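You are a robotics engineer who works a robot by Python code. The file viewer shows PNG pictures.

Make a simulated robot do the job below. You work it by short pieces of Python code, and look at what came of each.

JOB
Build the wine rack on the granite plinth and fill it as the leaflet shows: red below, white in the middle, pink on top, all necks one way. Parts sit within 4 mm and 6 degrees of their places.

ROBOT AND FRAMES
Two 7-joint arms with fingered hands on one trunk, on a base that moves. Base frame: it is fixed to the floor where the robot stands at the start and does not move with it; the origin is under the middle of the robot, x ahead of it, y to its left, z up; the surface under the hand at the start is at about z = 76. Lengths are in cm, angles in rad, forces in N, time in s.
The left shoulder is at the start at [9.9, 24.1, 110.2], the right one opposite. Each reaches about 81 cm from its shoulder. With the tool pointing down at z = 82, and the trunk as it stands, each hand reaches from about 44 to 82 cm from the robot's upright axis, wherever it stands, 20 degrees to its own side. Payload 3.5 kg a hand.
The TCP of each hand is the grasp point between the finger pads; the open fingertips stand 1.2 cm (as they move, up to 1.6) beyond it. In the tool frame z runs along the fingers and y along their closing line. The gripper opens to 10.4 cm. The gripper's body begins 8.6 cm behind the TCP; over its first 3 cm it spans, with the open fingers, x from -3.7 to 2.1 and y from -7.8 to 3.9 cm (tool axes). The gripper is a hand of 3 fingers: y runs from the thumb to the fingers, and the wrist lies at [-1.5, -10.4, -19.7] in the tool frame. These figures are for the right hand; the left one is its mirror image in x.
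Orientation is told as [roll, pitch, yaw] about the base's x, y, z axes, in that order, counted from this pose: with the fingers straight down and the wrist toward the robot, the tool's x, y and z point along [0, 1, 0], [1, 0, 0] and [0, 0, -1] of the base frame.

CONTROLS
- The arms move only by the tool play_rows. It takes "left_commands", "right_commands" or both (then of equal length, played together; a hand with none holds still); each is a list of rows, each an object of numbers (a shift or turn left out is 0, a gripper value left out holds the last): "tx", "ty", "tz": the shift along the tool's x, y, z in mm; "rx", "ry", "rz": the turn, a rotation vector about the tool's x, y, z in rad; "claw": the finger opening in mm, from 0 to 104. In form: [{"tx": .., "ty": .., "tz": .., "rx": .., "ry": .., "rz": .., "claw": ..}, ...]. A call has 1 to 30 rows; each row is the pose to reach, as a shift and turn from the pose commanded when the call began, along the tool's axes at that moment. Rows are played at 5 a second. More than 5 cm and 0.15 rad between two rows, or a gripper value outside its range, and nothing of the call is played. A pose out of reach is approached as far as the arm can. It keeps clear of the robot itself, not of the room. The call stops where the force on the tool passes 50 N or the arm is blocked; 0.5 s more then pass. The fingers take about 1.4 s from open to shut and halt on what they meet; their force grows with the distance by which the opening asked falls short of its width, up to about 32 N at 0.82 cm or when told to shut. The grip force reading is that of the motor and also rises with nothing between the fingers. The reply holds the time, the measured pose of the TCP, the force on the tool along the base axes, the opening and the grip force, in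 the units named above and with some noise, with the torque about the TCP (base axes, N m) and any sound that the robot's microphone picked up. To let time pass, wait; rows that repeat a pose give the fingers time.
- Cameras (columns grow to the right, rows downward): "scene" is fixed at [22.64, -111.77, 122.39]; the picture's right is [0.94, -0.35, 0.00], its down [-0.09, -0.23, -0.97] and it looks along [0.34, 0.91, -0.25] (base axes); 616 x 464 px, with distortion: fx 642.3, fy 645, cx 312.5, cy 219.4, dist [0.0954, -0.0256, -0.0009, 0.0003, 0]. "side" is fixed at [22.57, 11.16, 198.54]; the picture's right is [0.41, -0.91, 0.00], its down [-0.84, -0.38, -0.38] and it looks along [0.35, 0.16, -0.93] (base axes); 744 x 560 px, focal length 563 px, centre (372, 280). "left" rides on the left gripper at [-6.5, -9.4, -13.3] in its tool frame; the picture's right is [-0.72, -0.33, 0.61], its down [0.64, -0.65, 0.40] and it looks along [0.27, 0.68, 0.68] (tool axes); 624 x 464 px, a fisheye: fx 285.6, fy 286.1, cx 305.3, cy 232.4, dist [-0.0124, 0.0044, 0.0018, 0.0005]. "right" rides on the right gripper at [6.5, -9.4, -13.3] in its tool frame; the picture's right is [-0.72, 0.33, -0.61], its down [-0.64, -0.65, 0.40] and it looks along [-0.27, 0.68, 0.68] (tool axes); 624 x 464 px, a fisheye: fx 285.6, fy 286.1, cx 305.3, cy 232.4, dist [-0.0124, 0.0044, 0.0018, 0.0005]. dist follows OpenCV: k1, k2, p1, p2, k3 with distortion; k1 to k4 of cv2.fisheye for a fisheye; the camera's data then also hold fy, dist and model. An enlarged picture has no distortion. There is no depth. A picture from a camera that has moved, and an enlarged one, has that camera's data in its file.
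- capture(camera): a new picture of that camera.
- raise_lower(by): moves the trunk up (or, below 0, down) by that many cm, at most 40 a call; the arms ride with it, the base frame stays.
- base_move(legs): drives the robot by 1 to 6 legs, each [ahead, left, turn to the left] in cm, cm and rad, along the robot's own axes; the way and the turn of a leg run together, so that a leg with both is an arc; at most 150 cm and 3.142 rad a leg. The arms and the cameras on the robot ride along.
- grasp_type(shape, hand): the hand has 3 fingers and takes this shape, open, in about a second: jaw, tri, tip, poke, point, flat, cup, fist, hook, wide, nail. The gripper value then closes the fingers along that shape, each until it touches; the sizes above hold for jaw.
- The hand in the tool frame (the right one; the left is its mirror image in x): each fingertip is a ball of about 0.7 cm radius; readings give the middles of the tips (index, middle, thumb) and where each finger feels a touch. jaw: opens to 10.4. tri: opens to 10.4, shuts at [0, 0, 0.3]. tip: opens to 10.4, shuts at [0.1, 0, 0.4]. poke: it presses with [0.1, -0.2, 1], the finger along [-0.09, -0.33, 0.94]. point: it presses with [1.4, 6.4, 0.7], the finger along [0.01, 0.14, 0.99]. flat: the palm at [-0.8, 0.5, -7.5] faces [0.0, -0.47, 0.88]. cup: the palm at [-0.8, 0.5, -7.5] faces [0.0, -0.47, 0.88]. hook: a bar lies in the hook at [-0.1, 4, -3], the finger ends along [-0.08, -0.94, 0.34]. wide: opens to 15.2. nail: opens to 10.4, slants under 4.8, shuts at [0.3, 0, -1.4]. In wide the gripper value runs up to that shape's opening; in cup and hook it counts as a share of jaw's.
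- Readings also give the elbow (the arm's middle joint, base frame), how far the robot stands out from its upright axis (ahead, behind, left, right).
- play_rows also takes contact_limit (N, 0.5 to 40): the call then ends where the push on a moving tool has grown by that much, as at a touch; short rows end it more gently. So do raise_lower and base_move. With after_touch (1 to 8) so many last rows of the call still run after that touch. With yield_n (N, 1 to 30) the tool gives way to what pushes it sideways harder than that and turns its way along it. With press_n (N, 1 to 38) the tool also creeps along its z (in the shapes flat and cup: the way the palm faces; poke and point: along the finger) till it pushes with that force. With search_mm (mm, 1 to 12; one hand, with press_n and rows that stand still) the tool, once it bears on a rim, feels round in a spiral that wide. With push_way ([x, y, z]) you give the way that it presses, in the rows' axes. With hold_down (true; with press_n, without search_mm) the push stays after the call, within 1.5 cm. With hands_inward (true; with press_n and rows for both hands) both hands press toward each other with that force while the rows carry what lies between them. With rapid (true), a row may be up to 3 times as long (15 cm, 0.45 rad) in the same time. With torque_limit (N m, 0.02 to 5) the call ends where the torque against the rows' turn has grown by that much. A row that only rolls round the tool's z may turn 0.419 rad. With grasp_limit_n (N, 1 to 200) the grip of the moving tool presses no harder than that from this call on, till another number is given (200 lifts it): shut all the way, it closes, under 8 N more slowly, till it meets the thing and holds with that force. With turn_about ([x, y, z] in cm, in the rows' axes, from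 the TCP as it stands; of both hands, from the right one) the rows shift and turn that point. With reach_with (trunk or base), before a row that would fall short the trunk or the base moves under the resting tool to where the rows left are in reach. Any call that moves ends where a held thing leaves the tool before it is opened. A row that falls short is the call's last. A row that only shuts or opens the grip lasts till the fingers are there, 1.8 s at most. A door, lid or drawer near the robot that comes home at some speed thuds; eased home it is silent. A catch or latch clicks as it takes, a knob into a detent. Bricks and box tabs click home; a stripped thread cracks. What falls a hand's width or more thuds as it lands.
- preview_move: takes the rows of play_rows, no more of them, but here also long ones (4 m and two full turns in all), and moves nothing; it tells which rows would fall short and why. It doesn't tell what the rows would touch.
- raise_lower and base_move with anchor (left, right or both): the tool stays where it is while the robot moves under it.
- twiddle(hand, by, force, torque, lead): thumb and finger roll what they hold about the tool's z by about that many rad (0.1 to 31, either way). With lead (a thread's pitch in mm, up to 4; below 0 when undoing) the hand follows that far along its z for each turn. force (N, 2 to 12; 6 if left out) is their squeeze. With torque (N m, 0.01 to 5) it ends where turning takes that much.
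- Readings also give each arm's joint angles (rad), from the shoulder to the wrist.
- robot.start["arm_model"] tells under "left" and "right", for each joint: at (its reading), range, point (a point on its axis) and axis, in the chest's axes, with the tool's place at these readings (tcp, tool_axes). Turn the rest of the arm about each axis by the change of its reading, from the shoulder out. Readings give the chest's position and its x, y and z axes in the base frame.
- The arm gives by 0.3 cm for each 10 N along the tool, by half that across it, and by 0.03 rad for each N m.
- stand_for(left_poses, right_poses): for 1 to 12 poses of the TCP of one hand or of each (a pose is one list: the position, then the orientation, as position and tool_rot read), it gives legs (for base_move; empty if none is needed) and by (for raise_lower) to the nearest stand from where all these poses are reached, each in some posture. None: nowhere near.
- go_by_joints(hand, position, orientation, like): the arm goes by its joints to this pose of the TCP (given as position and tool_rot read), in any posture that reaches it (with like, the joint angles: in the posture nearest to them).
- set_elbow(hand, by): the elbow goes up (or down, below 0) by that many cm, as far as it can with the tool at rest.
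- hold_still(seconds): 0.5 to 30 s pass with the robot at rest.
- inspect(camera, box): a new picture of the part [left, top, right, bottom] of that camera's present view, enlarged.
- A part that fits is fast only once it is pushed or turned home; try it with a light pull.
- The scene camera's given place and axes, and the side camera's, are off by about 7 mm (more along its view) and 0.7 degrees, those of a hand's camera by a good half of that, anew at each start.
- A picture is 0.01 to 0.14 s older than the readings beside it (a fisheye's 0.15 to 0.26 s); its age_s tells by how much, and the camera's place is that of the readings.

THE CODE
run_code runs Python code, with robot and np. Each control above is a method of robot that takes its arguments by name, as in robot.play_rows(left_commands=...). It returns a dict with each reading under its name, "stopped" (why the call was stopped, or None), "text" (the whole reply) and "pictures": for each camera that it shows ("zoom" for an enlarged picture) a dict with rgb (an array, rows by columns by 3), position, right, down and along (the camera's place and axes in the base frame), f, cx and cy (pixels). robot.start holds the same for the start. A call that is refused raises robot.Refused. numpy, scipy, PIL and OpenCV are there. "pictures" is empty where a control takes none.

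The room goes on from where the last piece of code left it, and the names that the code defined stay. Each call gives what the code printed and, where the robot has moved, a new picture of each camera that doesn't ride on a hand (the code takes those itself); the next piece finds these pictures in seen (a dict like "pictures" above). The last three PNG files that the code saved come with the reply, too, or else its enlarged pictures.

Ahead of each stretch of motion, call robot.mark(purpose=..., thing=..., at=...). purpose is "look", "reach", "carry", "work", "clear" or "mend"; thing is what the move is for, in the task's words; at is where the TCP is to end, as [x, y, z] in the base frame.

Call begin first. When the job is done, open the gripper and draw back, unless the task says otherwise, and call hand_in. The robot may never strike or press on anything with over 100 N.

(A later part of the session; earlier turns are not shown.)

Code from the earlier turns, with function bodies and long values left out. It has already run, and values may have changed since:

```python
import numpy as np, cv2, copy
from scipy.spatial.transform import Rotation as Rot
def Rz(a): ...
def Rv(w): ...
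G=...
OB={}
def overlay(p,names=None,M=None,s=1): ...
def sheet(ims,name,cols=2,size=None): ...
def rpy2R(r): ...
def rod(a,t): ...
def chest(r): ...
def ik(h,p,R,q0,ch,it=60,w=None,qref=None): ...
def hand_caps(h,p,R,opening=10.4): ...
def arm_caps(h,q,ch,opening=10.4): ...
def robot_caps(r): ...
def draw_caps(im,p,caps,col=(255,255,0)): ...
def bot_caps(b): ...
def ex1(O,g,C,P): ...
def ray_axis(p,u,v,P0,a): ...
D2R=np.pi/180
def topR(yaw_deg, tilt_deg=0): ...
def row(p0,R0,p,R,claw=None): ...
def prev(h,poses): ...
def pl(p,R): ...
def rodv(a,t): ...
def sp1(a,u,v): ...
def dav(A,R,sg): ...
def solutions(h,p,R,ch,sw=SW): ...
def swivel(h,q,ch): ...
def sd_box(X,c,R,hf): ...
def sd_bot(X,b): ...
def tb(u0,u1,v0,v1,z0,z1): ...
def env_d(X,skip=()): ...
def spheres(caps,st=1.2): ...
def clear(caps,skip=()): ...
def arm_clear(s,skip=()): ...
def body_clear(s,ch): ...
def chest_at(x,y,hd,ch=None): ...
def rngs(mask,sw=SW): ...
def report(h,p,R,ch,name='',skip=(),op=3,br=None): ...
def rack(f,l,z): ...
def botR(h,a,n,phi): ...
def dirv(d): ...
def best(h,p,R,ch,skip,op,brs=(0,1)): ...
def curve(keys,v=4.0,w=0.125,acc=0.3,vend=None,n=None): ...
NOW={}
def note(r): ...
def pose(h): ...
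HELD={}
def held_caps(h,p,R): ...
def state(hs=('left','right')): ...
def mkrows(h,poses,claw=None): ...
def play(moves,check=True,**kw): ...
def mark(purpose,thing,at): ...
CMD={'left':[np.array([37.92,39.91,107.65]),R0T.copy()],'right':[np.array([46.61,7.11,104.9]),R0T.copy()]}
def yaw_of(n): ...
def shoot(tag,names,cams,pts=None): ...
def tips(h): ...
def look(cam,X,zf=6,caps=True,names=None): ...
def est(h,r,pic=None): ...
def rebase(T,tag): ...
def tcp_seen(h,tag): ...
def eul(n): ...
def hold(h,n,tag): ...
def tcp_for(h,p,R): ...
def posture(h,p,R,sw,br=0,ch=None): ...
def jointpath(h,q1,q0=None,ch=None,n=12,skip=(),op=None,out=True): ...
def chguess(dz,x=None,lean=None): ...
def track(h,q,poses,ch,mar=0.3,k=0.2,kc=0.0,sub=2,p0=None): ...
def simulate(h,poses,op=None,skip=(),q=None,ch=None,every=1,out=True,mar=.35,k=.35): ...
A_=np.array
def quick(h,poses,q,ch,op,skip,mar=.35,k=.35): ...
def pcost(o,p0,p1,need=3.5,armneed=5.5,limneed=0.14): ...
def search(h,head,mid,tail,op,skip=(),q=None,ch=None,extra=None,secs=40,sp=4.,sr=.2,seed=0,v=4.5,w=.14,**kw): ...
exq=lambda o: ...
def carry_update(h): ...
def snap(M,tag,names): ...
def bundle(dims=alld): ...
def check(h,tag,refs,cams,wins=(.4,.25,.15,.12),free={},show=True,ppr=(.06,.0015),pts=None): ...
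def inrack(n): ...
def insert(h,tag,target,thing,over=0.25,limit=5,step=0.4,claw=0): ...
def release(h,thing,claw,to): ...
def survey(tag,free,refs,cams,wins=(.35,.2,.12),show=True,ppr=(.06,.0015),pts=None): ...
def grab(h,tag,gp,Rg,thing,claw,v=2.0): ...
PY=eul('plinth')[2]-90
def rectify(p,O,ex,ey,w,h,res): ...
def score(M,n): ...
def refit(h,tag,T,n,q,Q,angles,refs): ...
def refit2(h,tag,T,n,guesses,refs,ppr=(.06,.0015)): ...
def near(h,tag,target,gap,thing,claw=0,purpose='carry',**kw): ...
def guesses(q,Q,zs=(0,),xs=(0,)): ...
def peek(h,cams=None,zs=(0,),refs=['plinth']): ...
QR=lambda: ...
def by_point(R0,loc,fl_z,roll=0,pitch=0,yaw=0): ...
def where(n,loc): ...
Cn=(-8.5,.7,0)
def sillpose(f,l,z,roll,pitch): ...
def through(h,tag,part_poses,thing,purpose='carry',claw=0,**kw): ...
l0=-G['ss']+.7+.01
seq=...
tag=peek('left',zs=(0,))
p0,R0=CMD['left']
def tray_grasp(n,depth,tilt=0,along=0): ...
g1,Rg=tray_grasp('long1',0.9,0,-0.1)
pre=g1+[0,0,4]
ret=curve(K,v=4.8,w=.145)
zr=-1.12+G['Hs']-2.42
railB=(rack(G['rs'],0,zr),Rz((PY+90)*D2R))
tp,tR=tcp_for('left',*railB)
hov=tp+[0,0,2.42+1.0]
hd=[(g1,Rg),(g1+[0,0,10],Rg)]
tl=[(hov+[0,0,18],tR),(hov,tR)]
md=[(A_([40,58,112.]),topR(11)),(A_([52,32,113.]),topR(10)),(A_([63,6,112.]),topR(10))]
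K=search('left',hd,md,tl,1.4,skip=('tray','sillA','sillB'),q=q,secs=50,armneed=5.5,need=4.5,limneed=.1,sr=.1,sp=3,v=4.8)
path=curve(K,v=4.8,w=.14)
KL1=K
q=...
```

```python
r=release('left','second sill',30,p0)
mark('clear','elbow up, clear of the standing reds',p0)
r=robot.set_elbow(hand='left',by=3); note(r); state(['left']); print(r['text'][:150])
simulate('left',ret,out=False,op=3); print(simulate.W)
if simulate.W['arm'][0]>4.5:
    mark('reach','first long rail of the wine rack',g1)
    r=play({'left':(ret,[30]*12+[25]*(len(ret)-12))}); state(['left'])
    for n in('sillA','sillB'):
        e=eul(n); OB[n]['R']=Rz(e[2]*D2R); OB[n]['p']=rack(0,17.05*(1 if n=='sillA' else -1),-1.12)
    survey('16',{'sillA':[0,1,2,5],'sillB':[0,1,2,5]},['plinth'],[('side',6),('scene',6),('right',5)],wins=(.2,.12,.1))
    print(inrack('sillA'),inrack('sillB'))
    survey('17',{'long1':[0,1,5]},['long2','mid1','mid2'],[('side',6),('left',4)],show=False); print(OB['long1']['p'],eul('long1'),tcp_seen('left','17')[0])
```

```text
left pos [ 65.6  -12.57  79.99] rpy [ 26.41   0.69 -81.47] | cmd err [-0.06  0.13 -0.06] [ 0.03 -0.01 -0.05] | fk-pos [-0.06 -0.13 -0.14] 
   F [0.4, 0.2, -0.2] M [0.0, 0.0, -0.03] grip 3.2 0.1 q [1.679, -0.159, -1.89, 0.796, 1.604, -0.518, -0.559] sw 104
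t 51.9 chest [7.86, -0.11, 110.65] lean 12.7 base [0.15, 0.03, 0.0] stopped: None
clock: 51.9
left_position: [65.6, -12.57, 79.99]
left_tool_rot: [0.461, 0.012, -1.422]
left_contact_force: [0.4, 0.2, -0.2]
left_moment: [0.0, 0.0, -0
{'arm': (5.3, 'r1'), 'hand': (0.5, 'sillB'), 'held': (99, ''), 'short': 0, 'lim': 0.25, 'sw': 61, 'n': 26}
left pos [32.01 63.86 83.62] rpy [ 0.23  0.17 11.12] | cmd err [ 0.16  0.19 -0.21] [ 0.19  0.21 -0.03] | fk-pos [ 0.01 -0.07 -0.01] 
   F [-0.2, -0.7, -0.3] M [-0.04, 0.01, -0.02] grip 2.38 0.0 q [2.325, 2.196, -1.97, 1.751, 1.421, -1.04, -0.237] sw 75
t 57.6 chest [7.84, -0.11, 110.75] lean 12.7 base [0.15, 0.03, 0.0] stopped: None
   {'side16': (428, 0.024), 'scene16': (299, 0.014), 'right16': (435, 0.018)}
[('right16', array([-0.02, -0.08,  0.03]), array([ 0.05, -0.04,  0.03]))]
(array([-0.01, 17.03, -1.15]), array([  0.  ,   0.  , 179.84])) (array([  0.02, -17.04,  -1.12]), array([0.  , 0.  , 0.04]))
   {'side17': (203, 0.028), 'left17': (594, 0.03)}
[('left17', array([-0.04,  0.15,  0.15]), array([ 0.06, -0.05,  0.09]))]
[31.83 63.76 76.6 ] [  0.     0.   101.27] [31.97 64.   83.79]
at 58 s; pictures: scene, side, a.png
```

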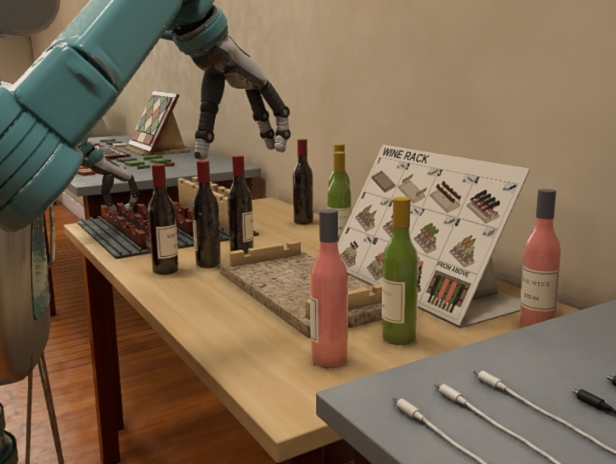

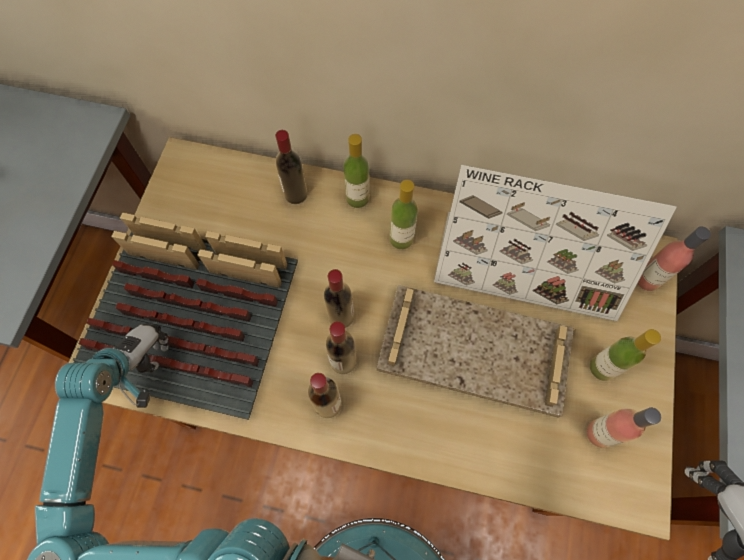

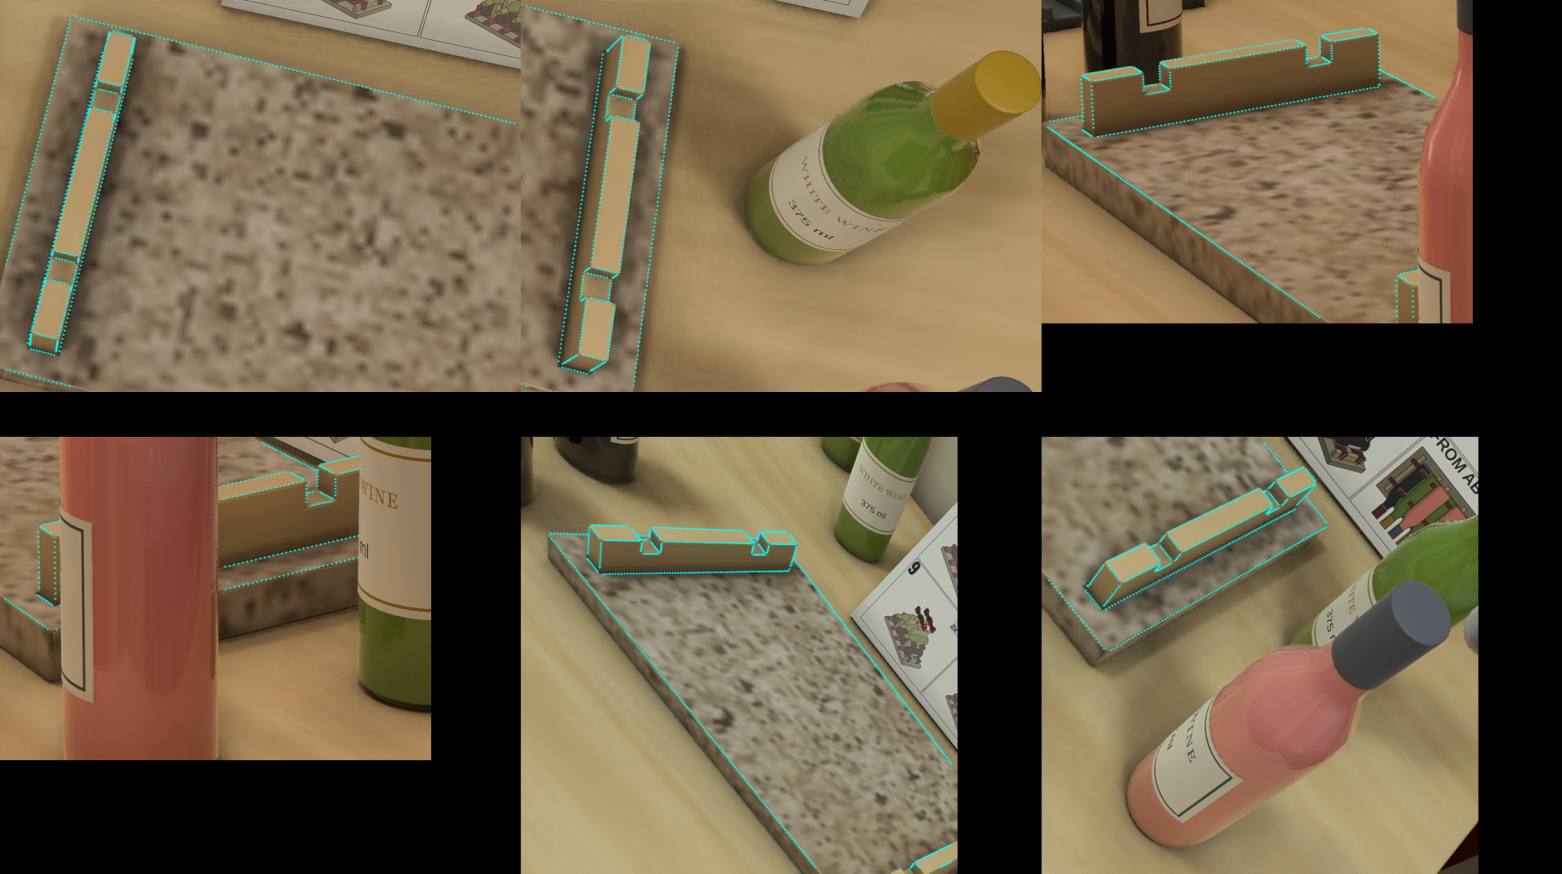

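```python
g1,Rg=tray_grasp('long1',0.9,0,-0.1)
r=grab('left','17',g1,Rg,'first long rail of the wine rack',25)
survey('18',{'long1':range(6)},['long2','mid1'],[('side',6),('scene',6),('left',4)]); print(OB['long1']['p'],eul('long1')); hold('left','long1','18')
CMD['left']=list(tcp_seen('left','18')); p0,R0=CMD['left']
def nominal(h):
    n,q,Q=HELD[h]; e=Rot.from_matrix(Q@np.diag([1,-1,-1])).as_rotvec(); Q2=Rv([0,e[1],0])@np.diag([1,-1,-1]); c=A_([0,0,.3])
    q2=c+Q2@Q.T@(q-c); q2[1]=0; HELD[h]=(n,q2,Q2)
nominal('left'); print(HELD)
zr=-1.13+G['Hs']-2.42
railB=(rack(G['rs'],0,zr),Rz((PY+90)*D2R)); tp,tR=tcp_for('left',*railB); hov=tp+[0,0,2.42+1.2]
hd=[(p0,R0),(p0+[0,0,10],R0)]; tl=[(hov+[0,0,18],tR),(hov,tR)]
exs=lambda o:max(0,8-o['arm'][-1])*2
K=search('left',hd,KL1[2:5],tl,1.4,skip=('tray','sillA','sillB'),secs=60,armneed=5.5,need=5,limneed=.1,sr=.1,sp=3,v=4.8,extra=exs)
path=curve(K,v=4.8,w=.14); simulate('left',path,every=2,op=1.4); print(simulate.W)
```

```text
left pos [31.9  63.67 79.78] rpy [ 0.   -0.34 11.17] | cmd err [ 0.05  0.   -0.05] [ 0.07 -0.34 -0.1 ] | fk-pos [ 0.04 -0.11  0.05] 
   F [0.5, -0.4, 1.1] M [0.02, -0.03, 0.02] grip 1.03 14.3 q [2.368, 2.222, -2.107, 1.719, 1.391, -0.935, -0.271] sw 78
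t 60.1 chest [7.76, -0.07, 111.17] lean 12.5 base [0.15, 0.03, 0.0] stopped: None
[[-0.63, 0.62, 0.44], [1.05, 0.62, 0.38], [-0.04, -0.8, 0.26]] [[-0.59, 1.06, 0.39], [1.06, 1.24, 0.39], [-0.02, -1.3, 0.25]]
   {'side18': (213, 0.025), 'scene18': (203, 0.019), 'left18': (419, 0.021)}
[('left18', array([0.08, 0.08, 0.03]), array([0.03, 0.03, 0.06]))]
[31.85 63.77 76.61] [ -0.67  -0.02 101.27]
in hand [ 0.1  -0.1   3.21] [-0.41 -0.04 -0.12]
{'left': ('long1', array([0.1 , 0.  , 3.21]), array([[ 1.,  0.,  0.],
       [ 0., -1.,  0.],
       [ 0.,  0., -1.]]))}
cost 9.9 -> 6.1 in 88 rounds
   via [ 48.7  58.3 101.7] [ 0.  7. 13.]
   via [ 46.2  36.2 124.4] [ 3.  9. 13.]
   via [ 49.8  10.2 111.9] [ 4. 13. 15.]
1 [32.  63.7 80.8] sw 77 [ 2.36  2.22 -2.08  1.73  1.39 -0.96 -0.26] (18.6, 'tray') (1.1, 'long2') (0.3, 'tray') 
3 [33.3 63.2 86.5] sw 73 [ 2.33  2.16 -1.92  1.78  1.41 -1.1  -0.17] (24.1, 'long2') (4.7, 'long2') (3.5, 'long2') 
5 [37.9 61.  94.1] sw 70 [ 2.33  1.95 -1.78  1.78  1.41 -1.29  0.03] (24.1, 'r1') (12.2, 'long2') (10.2, 'long2') 
7 [ 43.1  57.2 100.8] sw 69 [ 2.36  1.71 -1.71  1.73  1.43 -1.45  0.21] (23.9, 'r1') (17.3, 'panA1') (7.5, 'r2') 
9 [ 46.2  51.7 107.6] sw 68 [ 2.41  1.48 -1.64  1.68  1.46 -1.63  0.38] (23.2, 'r1') (18.7, 'r3') (5.1, 'r2') 
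11 [ 47.1  45.  113.9] sw 69 [ 2.5   1.28 -1.6   1.67  1.52 -1.79  0.55] (22.6, 'r1') (17.4, 'r3') (10.4, 'r2') 
13 [ 47.2  36.8 118.2] sw 76 [ 2.58  1.07 -1.62  1.67  1.63 -1.87  0.76] (22.3, 'r1') (17.7, 'r2') (14.9, 'r2') 
15 [ 47.8  27.7 118.5] sw 90 [ 2.61  0.86 -1.68  1.69  1.73 -1.83  1.  ] (22.0, 'r1') (17.2, 'r2') (15.6, 'r2') 
17 [ 50.   19.2 115.6] sw 103 [ 2.56  0.65 -1.73  1.68  1.75 -1.72  1.19] (21.2, 'r1') (16.4, 'r2') (13.1, 'r2') 
19 [ 54.4  12.3 111.3] sw 109 [ 2.45  0.45 -1.77  1.58  1.67 -1.59  1.28] (19.5, 'r1') (18.5, 'r2') (9.1, 'r2') 
21 [ 60.6   7.8 106.1] sw 112 [ 2.32  0.29 -1.82  1.4   1.53 -1.43  1.28] (17.1, 'r1') (22.8, 'r2') (7.8, 'r3') 
23 [65.3  5.6 98.5] sw 113 [ 2.16  0.19 -1.9   1.28  1.39 -1.25  1.31] (13.4, 'r1') (17.2, 'leaflet') (8.3, 'g3') 
25 [67.2  4.9 90.7] sw 114 [ 2.02  0.15 -1.97  1.22  1.27 -1.12  1.39] (9.2, 'r1') (11.4, 'plinth') (6.2, 'g3') 
27 [67.4  4.8 86.4] sw 115 [ 1.94  0.12 -2.01  1.19  1.2  -1.06  1.44] (6.9, 'r1') (7.0, 'plinth') (2.0, 'sillB') 
28 [67.4  4.8 85.5] sw 115 [ 1.93  0.12 -2.02  1.19  1.19 -1.05  1.45] (6.4, 'r1') (6.2, 'plinth') (1.2, 'sillB') 
{'arm': (6.4, 'r1'), 'hand': (1.1, 'long2'), 'held': (0.3, 'tray'), 'short': 0, 'lim': 0.14, 'sw': 115, 'n': 28}
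at 60 s; pictures: scene, side, a.png, b.png
```

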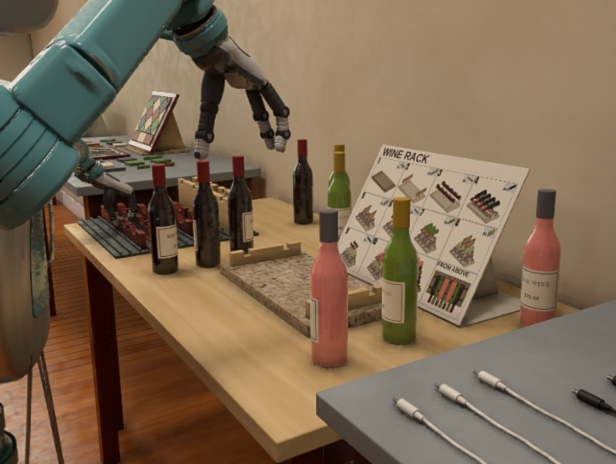

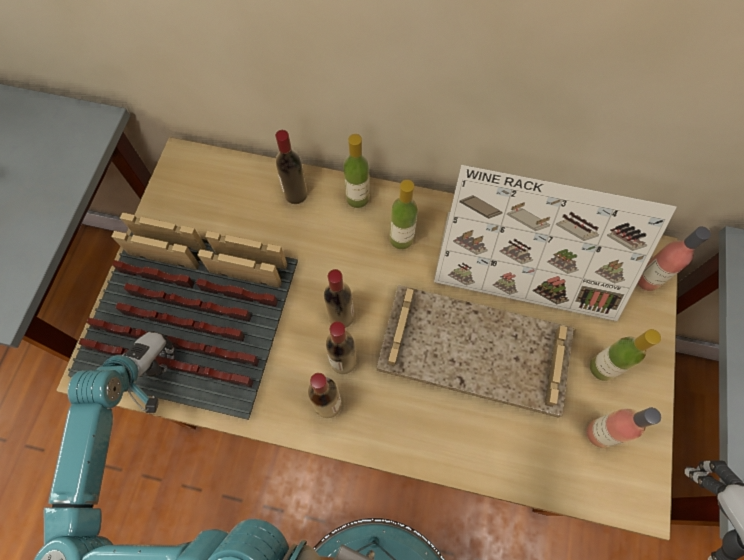

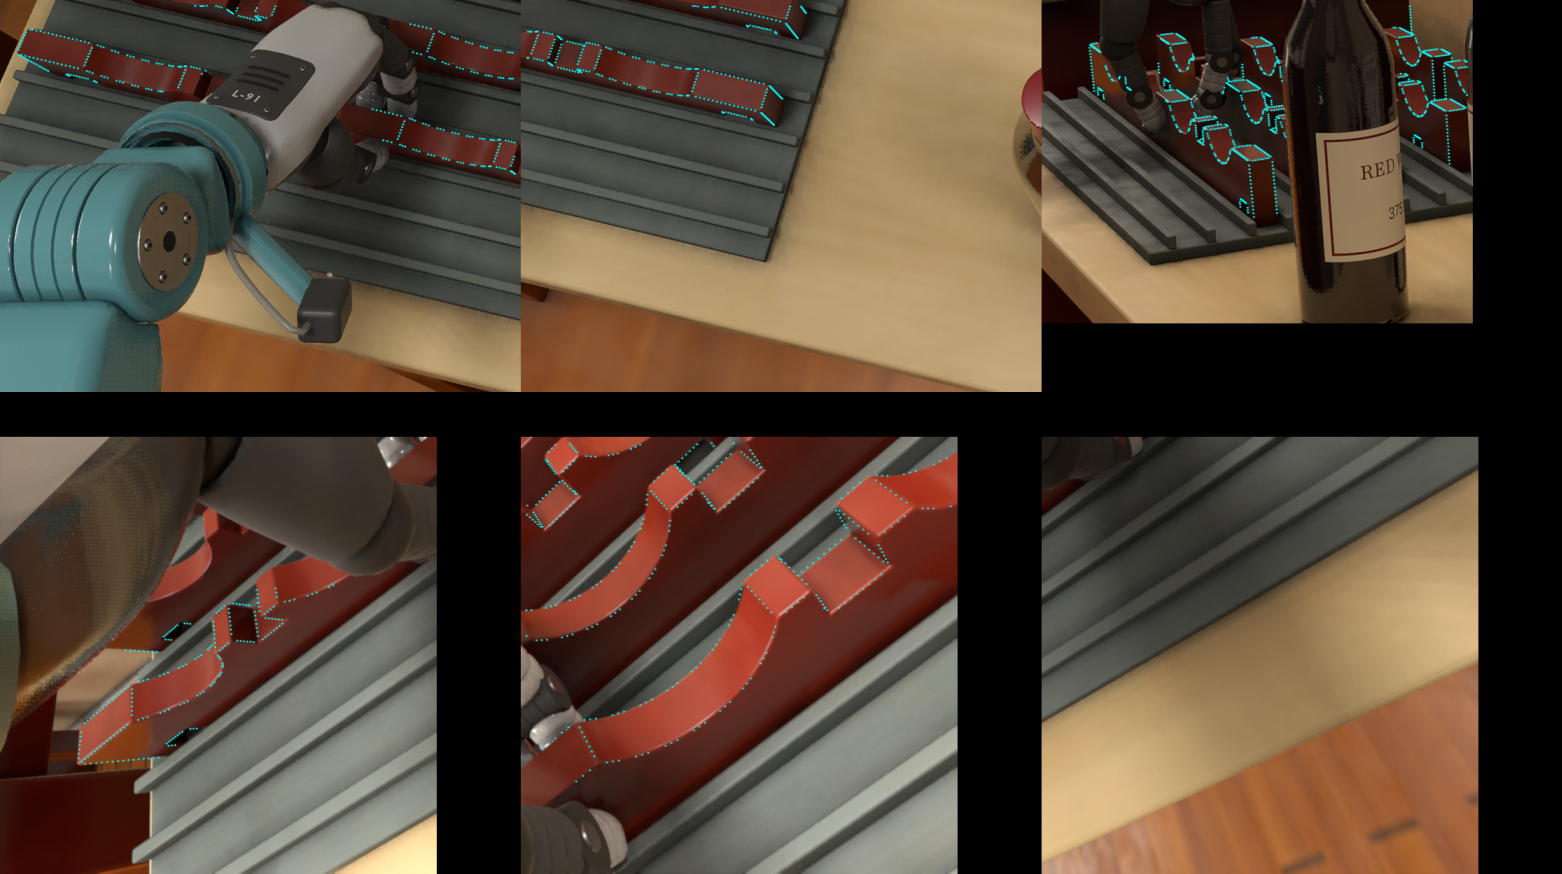

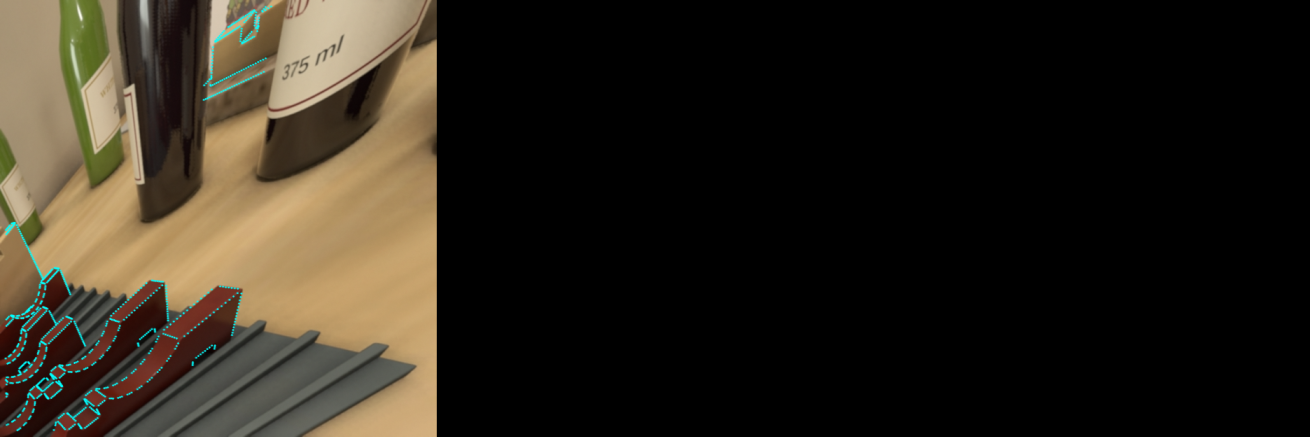

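```python
hov=tp+[0,0,2.42+2.0]
K[1]=(p0+[0,0,13],R0); K[2]=(K[2][0]+[-2,2,4],K[2][1]); K[-2]=(hov+[0,0,17],tR); K[-1]=(hov,tR)
path=curve(K,v=4.6,w=.14); simulate('left',path,every=3,op=1.4); print(simulate.W); KL1=K
if len(path)<=30 and simulate.W['arm'][0]>5:
    mark('carry','first long rail to the rear notches of the sills',tp); r=play({'left':(path,0)})
    state(['left']); print(NOW['left_touch'],NOW['left_fingertips'])
    tag=peek('left',zs=(0,-2,2,-4,4),refs=['plinth','sillA','sillB'])
    ims=[overlay(p) for p in check.T]; sheet(ims[:6],'a.png',3,size=.7); sheet(ims[6:12],'b.png',3,size=.7)
```

```text
1 [32.  63.7 80.8] sw 76 [ 2.36  2.22 -2.08  1.73  1.39 -0.96 -0.26] (18.6, 'tray') (1.2, 'long2') (0.3, 'tray') 
4 [34.  63.1 90.9] sw 70 [ 2.32  2.1  -1.8   1.78  1.43 -1.22 -0.12] (24.1, 'r1') (8.9, 'long2') (7.1, 'long2') 
7 [ 40.6  59.5 102. ] sw 65 [ 2.33  1.76 -1.61  1.69  1.45 -1.5   0.11] (24.0, 'r1') (19.5, 'panA1') (10.5, 'r2') 
10 [ 45.4  51.5 111.5] sw 64 [ 2.41  1.43 -1.53  1.62  1.47 -1.75  0.36] (23.1, 'r1') (20.7, 'r3') (8.5, 'r2') 
13 [ 46.7  40.1 118.2] sw 70 [ 2.54  1.13 -1.54  1.64  1.58 -1.9   0.67] (22.3, 'r1') (18.9, 'r2') (14.8, 'r2') 
16 [ 47.9  26.8 118.5] sw 90 [ 2.59  0.84 -1.65  1.69  1.73 -1.84  1.02] (21.9, 'r1') (17.3, 'r2') (15.6, 'r2') 
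19 [ 52.   15.3 113.3] sw 106 [ 2.49  0.55 -1.73  1.64  1.71 -1.66  1.25] (20.3, 'r1') (17.1, 'r2') (11.0, 'r2') 
22 [ 60.5   7.9 106.1] sw 111 [ 2.31  0.3  -1.8   1.41  1.52 -1.44  1.28] (16.9, 'r1') (22.7, 'r2') (7.8, 'r2') 
25 [66.5  5.1 94.8] sw 112 [ 2.08  0.17 -1.92  1.25  1.31 -1.2   1.34] (11.1, 'r1') (14.5, 'leaflet') (6.6, 'g3') 
28 [67.4  4.8 87.2] sw 113 [ 1.95  0.13 -1.99  1.2   1.2  -1.08  1.42] (7.0, 'r1') (7.8, 'plinth') (2.8, 'sillB') 
29 [67.4  4.8 86.3] sw 113 [ 1.93  0.13 -1.99  1.19  1.19 -1.07  1.43] (6.6, 'r1') (7.0, 'plinth') (2.0, 'sillB') 
{'arm': (6.6, 'r1'), 'hand': (1.2, 'long2'), 'held': (0.3, 'tray'), 'short': 0, 'lim': 0.1, 'sw': 114, 'n': 29}
left pos [67.36  4.49 86.75] rpy [-0.4   0.11  9.51] | cmd err [-0.07 -0.3   0.4 ] [-0.45  0.04 -0.14] | fk-pos [0.07 0.04 0.07] 
   F [0.6, 0.2, -1.9] M [0.03, 0.0, 0.0] grip 0.92 14.1 q [1.894, 0.157, -1.869, 1.213, 1.115, -1.154, 1.401] sw 107
t 66.3 chest [8.1, 0.07, 110.56] lean 12.8 base [0.15, 0.03, 0.0] stopped: None
[[-0.5, 0.74, 0.41], [1.07, 0.71, 0.29], [-0.04, -0.73, 0.32]] [[-0.59, 1.06, 0.39], [1.14, 1.14, 0.35], [-0.13, -1.2, 0.34]]
[(555, 734), (222, 430), (553, 735), (105, 261), (120, 289)]
   {'side106': (412, 0.025), 'scene106': (336, 0.011), 'left106': (364, 0.021), 'right106': (170, 0.026)}
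in hand [ 0.13 -0.    3.19] [0.76 0.78 0.44]
(array([ 4.64, -0.29,  5.53]), array([ 0.87, -0.41, 89.55]))
at 66 s; pictures: scene, side, a.png, b.png
```

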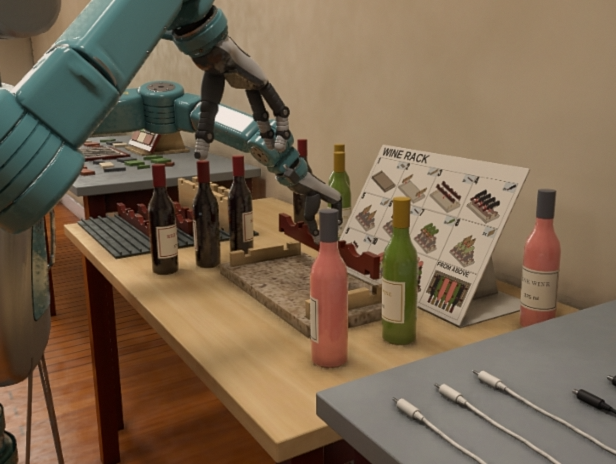

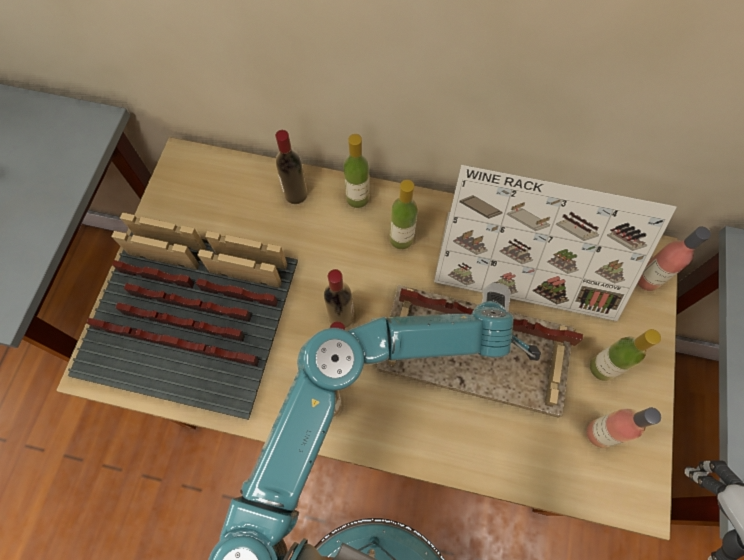

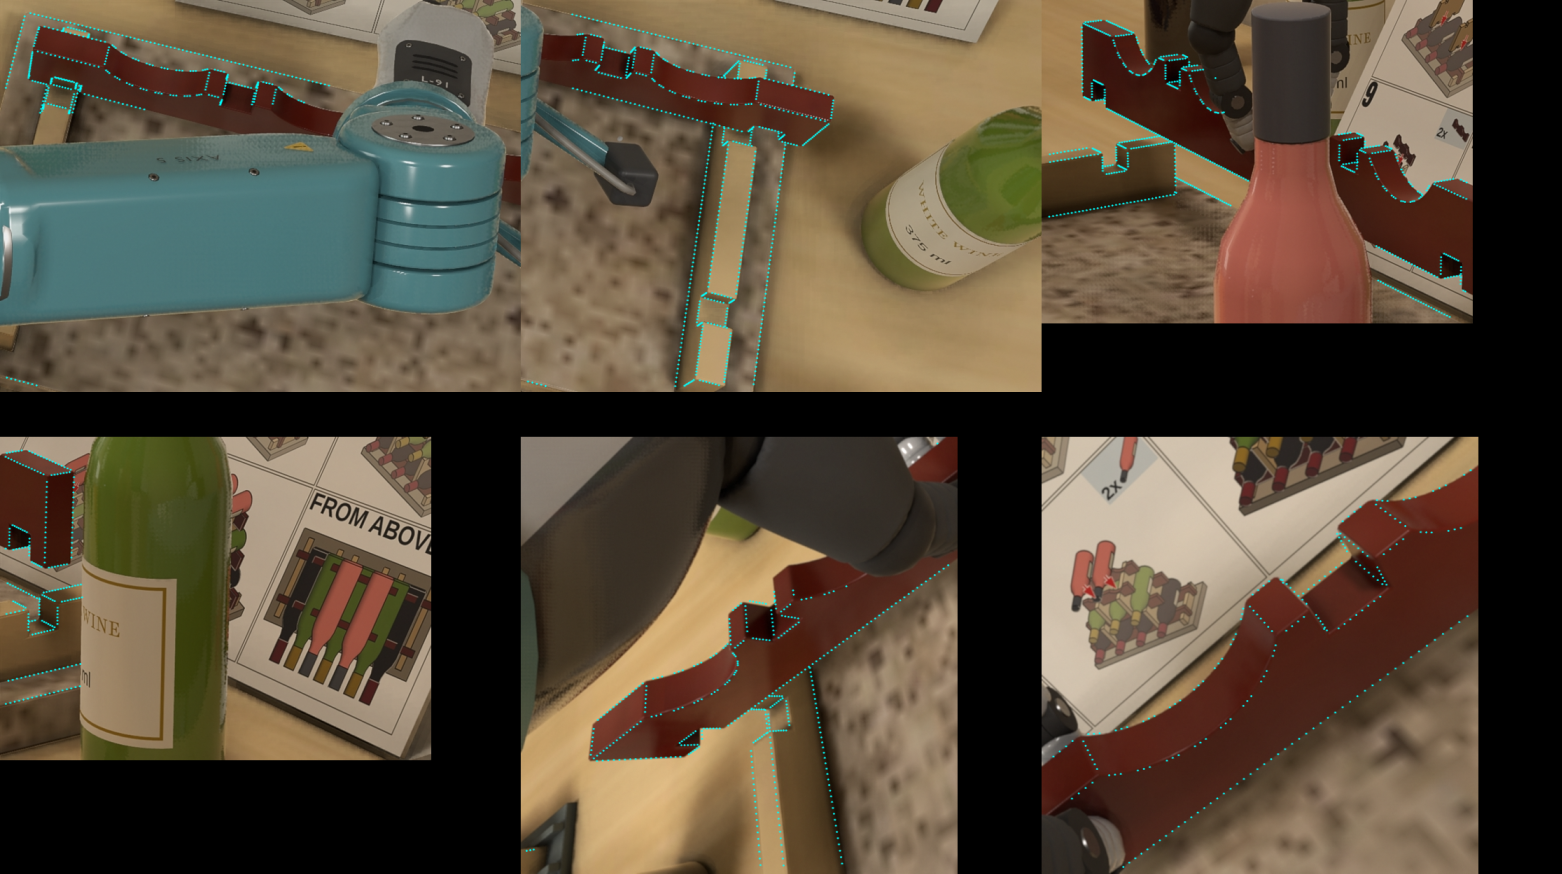

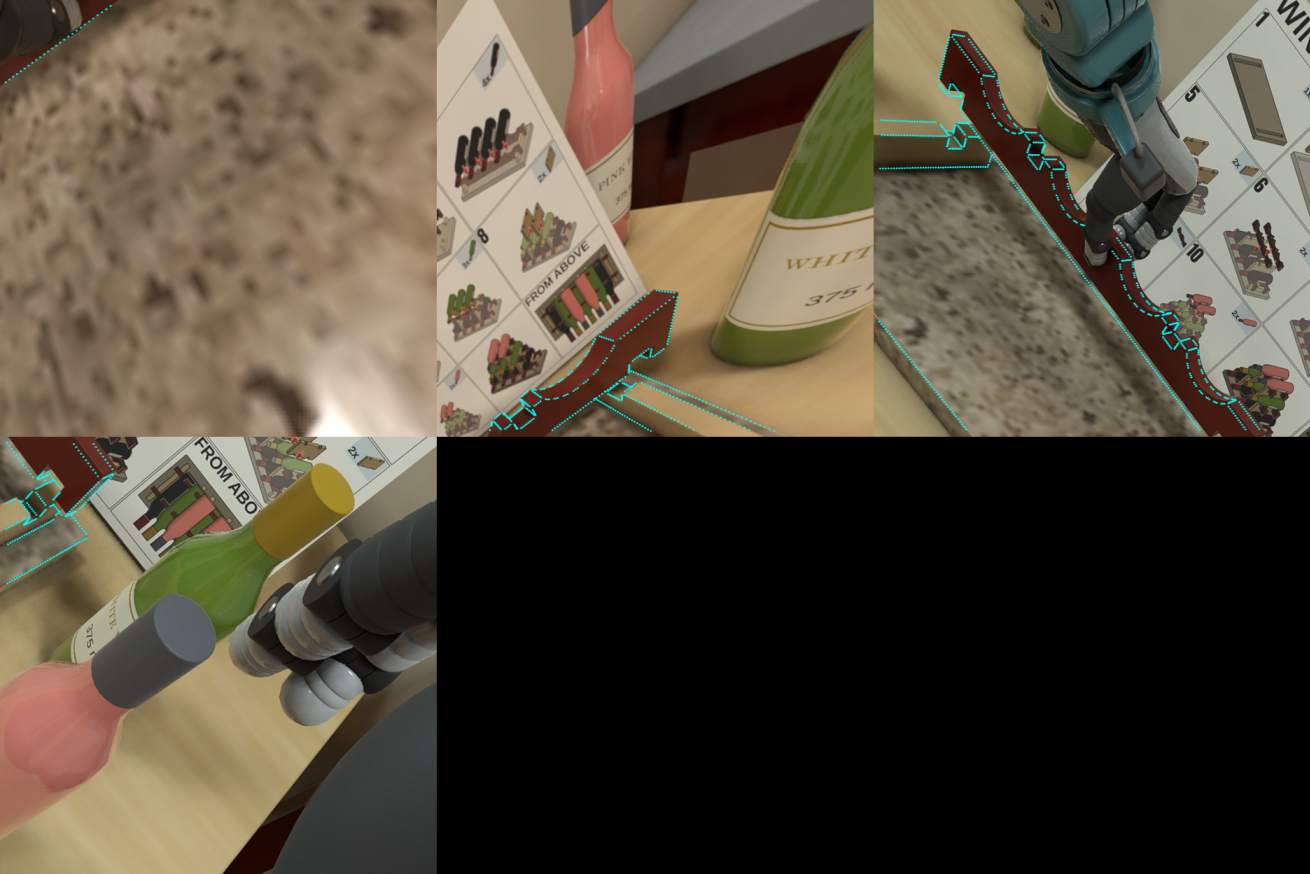

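```python
def arm_now(h):
    return clear(arm_caps(h,NOW[h+'_joint angles'],chest(NOW))[:5])
print(arm_now('left'))
r=near('left',tag,railB,2.42+0.2,'first long rail into the rear notches'); print(arm_now('left'))
REF=['plinth','sillA','sillB']
tag=peek('left',zs=(0,),refs=REF); print(where('long1',(17,0,0)),where('long1',(-17,0,0)))
sheet([overlay(p) for p in check.T][:3],'a.png',3,size=.6)
```

```text
(4.8, 'r1')
left pos [67.49  4.92 84.38] rpy [-0.74 -0.57 10.26] | cmd err [ 0.1   0.12 -0.15] [0.01 0.18 0.17] | fk-pos [0.04 0.   0.07] 
   F [1.0, 0.5, -1.1] M [-0.02, -0.01, -0.01] grip 0.94 13.8 q [1.854, 0.159, -1.909, 1.21, 1.066, -1.105, 1.456] sw 108
t 67.5 chest [7.93, -0.02, 110.82] lean 12.7 base [0.15, 0.03, 0.0] stopped: None
[[-0.57, 0.7, 0.36], [1.04, 0.69, 0.29], [0.0, -0.64, 0.27]] [[-0.59, 1.06, 0.39], [1.14, 1.14, 0.35], [-0.13, -1.2, 0.34]]
(3.9, 'r1')
[(472, 897)]
   {'side107': (448, 0.025), 'scene107': (281, 0.016), 'left107': (382, 0.024), 'right107': (340, 0.022)}
in hand [0.14 0.   3.19] [0.38 1.04 1.24]
(array([4.89, 0.09, 3.08]), array([-0.31, -0.15, 89.37]))
[ 5.08 17.09  3.12] [  4.71 -16.91   3.03]
at 68 s; pictures: scene, side, a.png
```

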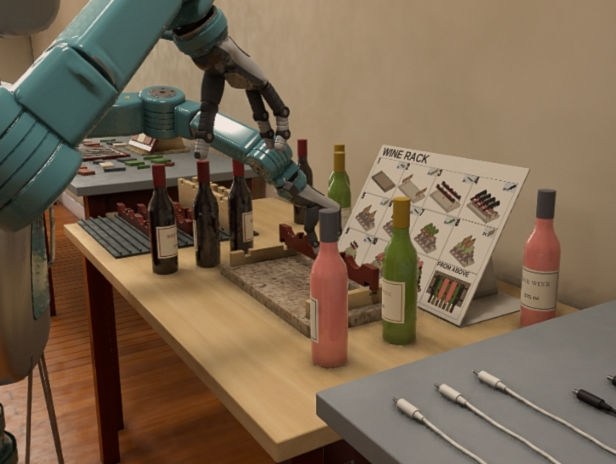

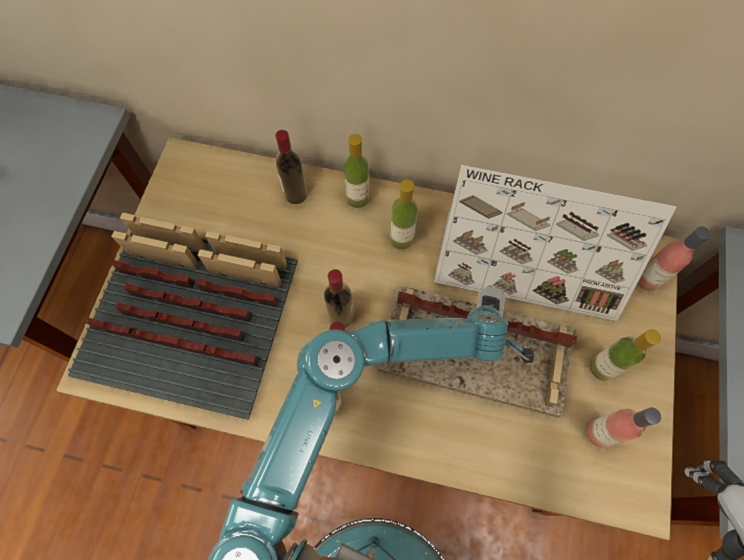

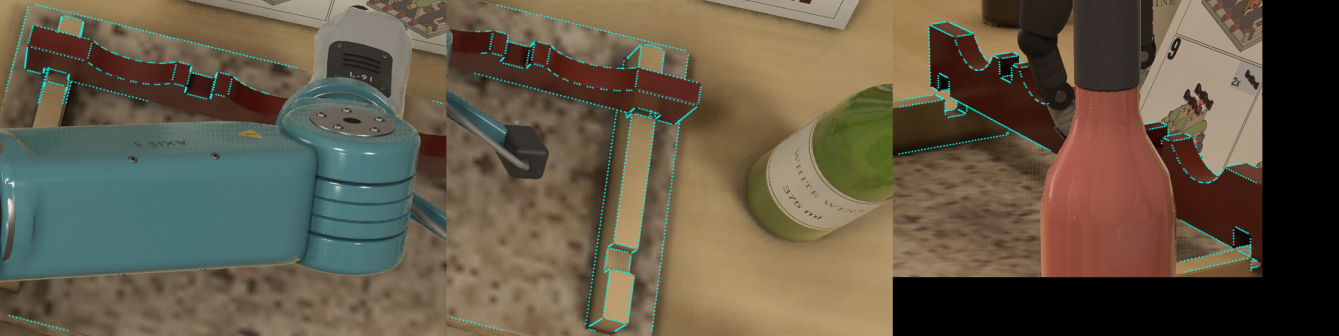

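```python
RAIL=Rz(np.pi/2)
def railpose(f,l,z,roll=0,pitch=0,yaw=0): return by_point(RAIL,(0,0,0),(f,l,z),roll,pitch,yaw)
fB=G['rs']+0.005
seq=[railpose(fB,-0.02,3.14),railpose(fB,-0.01,3.10),railpose(fB,0,2.95),railpose(fB,0,2.7),railpose(fB,0,2.35),railpose(fB,0,2.05)]
r=through('left',tag,seq,'first long rail into the rear notches',contact_limit=2.5)
tag=peek('left',zs=(0,-1.5,1.5),refs=REF); print(where('long1',(17,0,0)),where('long1',(-17,0,0)),arm_now('left'))
sheet([overlay(p) for p in check.T][:3],'a.png',3,size=.7)
```

```text
left pos [67.46  4.99 83.17] rpy [-0.86 -0.69 10.71] | cmd err [ 0.05  0.18 -0.18] [ 0.24 -0.28 -0.18] | fk-pos [ 0.03 -0.01  0.22] 
   F [0.2, 0.4, -1.5] M [0.02, 0.02, 0.02] grip 0.94 13.7 q [1.833, 0.154, -1.913, 1.201, 1.047, -1.101, 1.473] sw 108
t 69.2 chest [7.94, -0.02, 110.82] lean 12.7 base [0.15, 0.03, 0.0] stopped: None
[[-0.6, 0.76, 0.37], [1.13, 0.71, 0.27], [-0.05, -0.76, 0.3]]
[(559, 859), (559, 859), (564, 859)]
   {'side108': (449, 0.025), 'scene108': (244, 0.015), 'left108': (397, 0.019), 'right108': (322, 0.016)}
in hand [ 0.13 -0.    3.17] [0.41 1.11 1.14]
(array([4.87, 0.12, 2.06]), array([-0.31, -0.25, 89.95]))
[ 4.88 17.12  2.14] [  4.85 -16.88   1.99] (3.2, 'r1')
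at 69 s; pictures: scene, side, a.png
```

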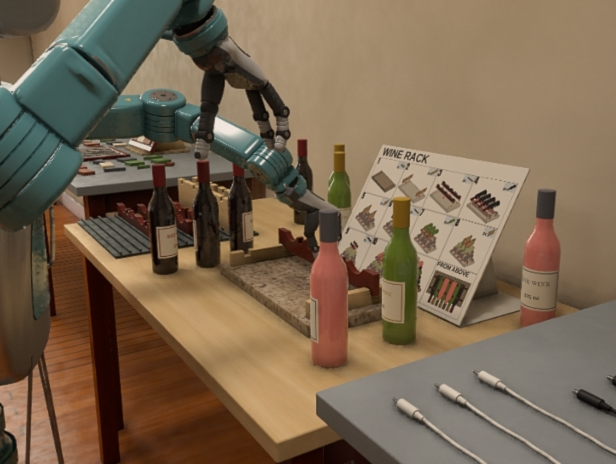

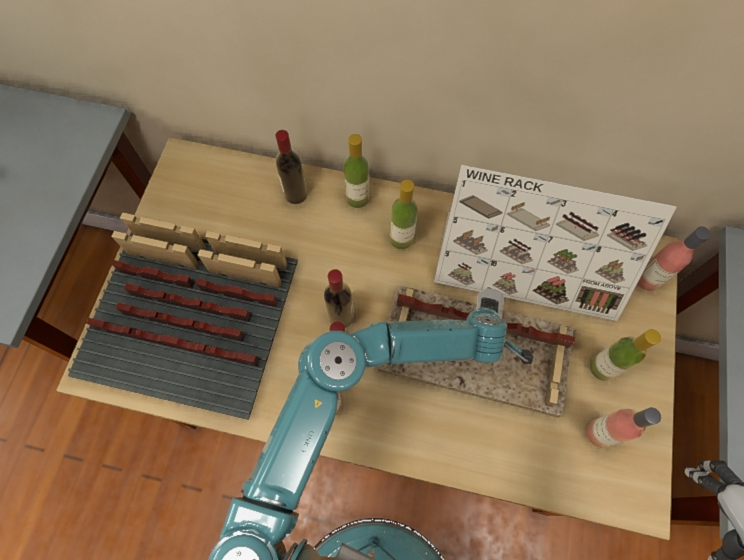

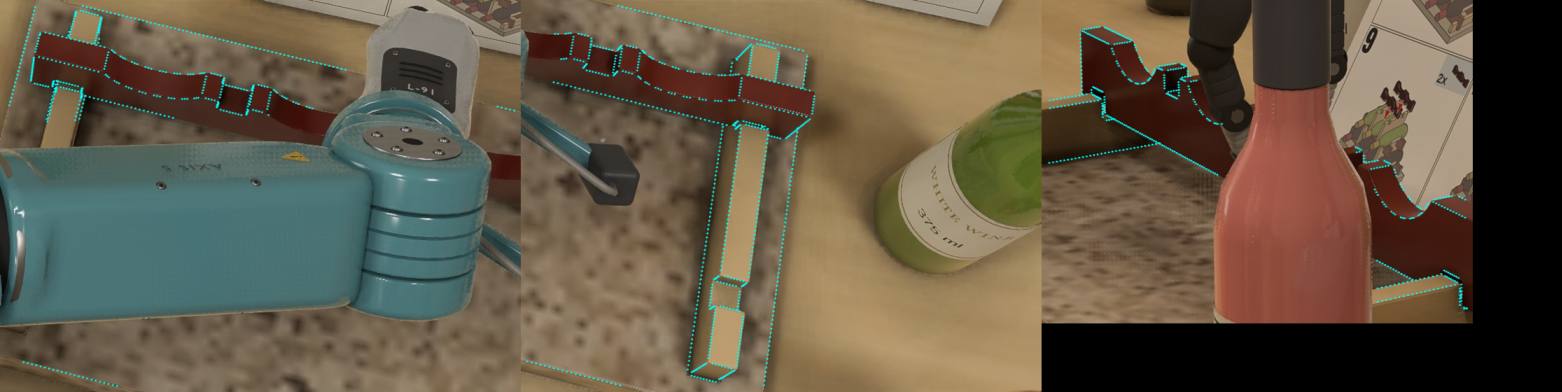

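```python
seq=[railpose(4.78,-0.06,2.0),railpose(4.78,-0.06,1.9),railpose(4.79,-0.05,1.7),railpose(4.8,-0.04,1.4),railpose(4.8,-0.03,1.05),railpose(4.8,-0.03,.75),railpose(4.8,-0.03,.55),railpose(4.8,-0.03,.4)]
r=through('left',tag,seq,'first long rail into the rear notches',contact_limit=4)
tag=peek('left',zs=(0,-1.5,1.5),refs=REF); print(where('long1',(17,0,0)),where('long1',(-17,0,0)),arm_now('left'))
sheet([overlay(p) for p in check.T][:3],'a.png',3,size=.7)
```

```text
left pos [67.28  4.71 82.57] rpy [-1.26 -0.46 10.71] | cmd err [0. 0. 0.] [0. 0. 0.] | fk-pos [0.09 0.1  0.09] 
   F [0.5, 0.7, 1.3] M [-0.03, -0.01, -0.01] grip 0.92 13.5 q [1.815, 0.152, -1.909, 1.194, 1.037, -1.093, 1.48] sw 107
t 71.0 chest [7.92, -0.01, 110.82] lean 12.7 base [0.15, 0.03, 0.0] stopped: stopped in row 6 (left hand): the force on the tool changed by as much as was asked; the commanded pose now lies on the row's line, as far along as the tool got
[[-0.62, 0.72, 0.33], [1.15, 0.61, 0.25], [0.01, -0.7, 0.28]]
[(504, 835), (504, 835), (500, 831)]
   {'side109': (443, 0.027), 'scene109': (234, 0.017), 'left109': (406, 0.018), 'right109': (361, 0.019)}
in hand [ 0.07 -0.04  3.14] [ 0.86 -0.72  1.25]
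(array([ 4.72, -0.1 ,  1.32]), array([ 0.37,  1.99, 89.86]))
[ 4.76 16.89  0.73] [  4.68 -17.09   1.91] (2.7, 'r1')
at 71 s; pictures: scene, side, a.png
```

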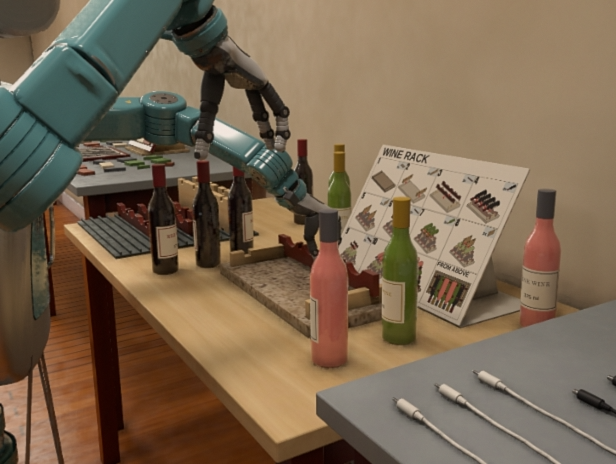

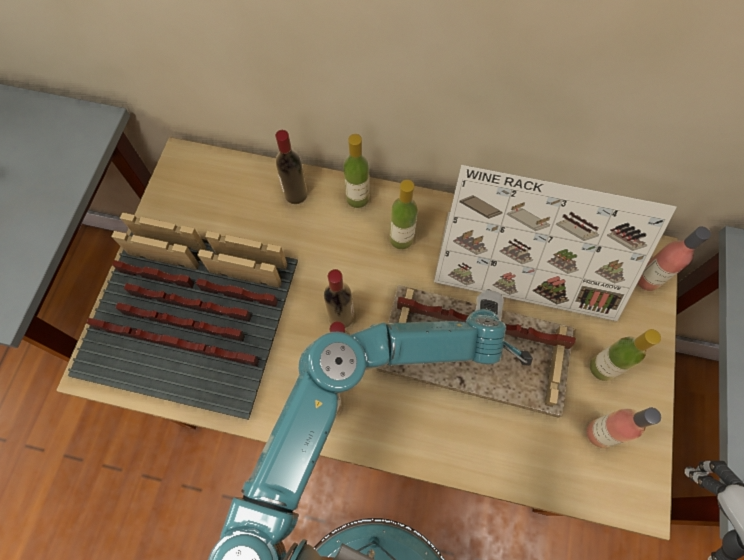

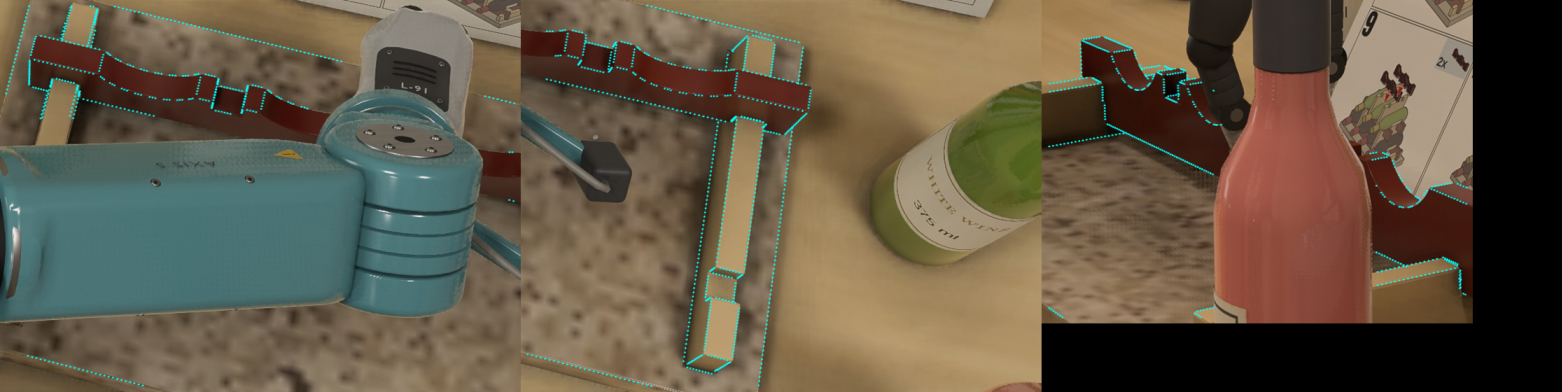

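```python
def nudge(h,tag,steps,thing,purpose='carry',claw=0,**kw):
    """steps: (ahead,left,up[,roll,pitch,yaw]) in the rack's axes, from the pose now commanded"""
    CMD[h]=list(tcp_seen(h,tag)); p0,R0=CMD[h]; ps=[]
    for s in steps:
        s=list(s)+[0]*(6-len(s)); ps.append((p0+QR()@A_(s[:3],float),QR()@Rot.from_euler('xyz',s[3:],degrees=True).as_matrix()@QR().T@R0))
    mark(purpose,thing,ps[-1][0]); r=play({h:(ps,claw)},**kw)
    if r: state([h])
    return r
r=nudge('left',tag,[(.08,.04,0,0,0,.2),(.17,.07,-.03,.3,0,.4),(.17,.07,-.15,.6,0,.4),(.14,.08,-.35,1,0,.2),(.12,.08,-.55,1.3,0,.1),(.12,.08,-.7,1.6,0,0),(.12,.08,-.85,1.8,0,0)],'first long rail into the rear notches',contact_limit=5)
tag=peek('left',zs=(0,),refs=REF); print(where('long1',(17,0,0)),where('long1',(-17,0,0)),arm_now('left'))
sheet([overlay(p) for p in check.T][:3],'a.png',3,size=.7)
```

```text
left pos [67.5   4.8  82.04] rpy [ 0.69 -0.46 10.6 ] | cmd err [ 0.03 -0.09  0.31] [ 0.15  0.06 -0.15] | fk-pos [ 0.02 -0.01 -0.1 ] 
   F [-1.7, 0.8, 2.8] M [-0.04, -0.01, -0.01] grip 0.88 13.8 q [1.799, 0.122, -1.915, 1.148, 1.037, -1.103, 1.454] sw 107
t 72.8 chest [7.89, -0.02, 110.83] lean 12.7 base [0.15, 0.03, 0.0] stopped: None
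[(531, 770)]
   {'side110': (447, 0.028), 'scene110': (227, 0.015), 'left110': (412, 0.017), 'right110': (343, 0.017)}
in hand [ 0.05 -0.03  3.13] [ 0.21 -0.63  0.94]
(array([ 4.88, -0.05,  0.68]), array([-0.25,  0.  , 90.09]))
[ 4.86 16.95  0.68] [  4.91 -17.05   0.68] (2.4, 'r1')
at 73 s; pictures: scene, side, a.png
```

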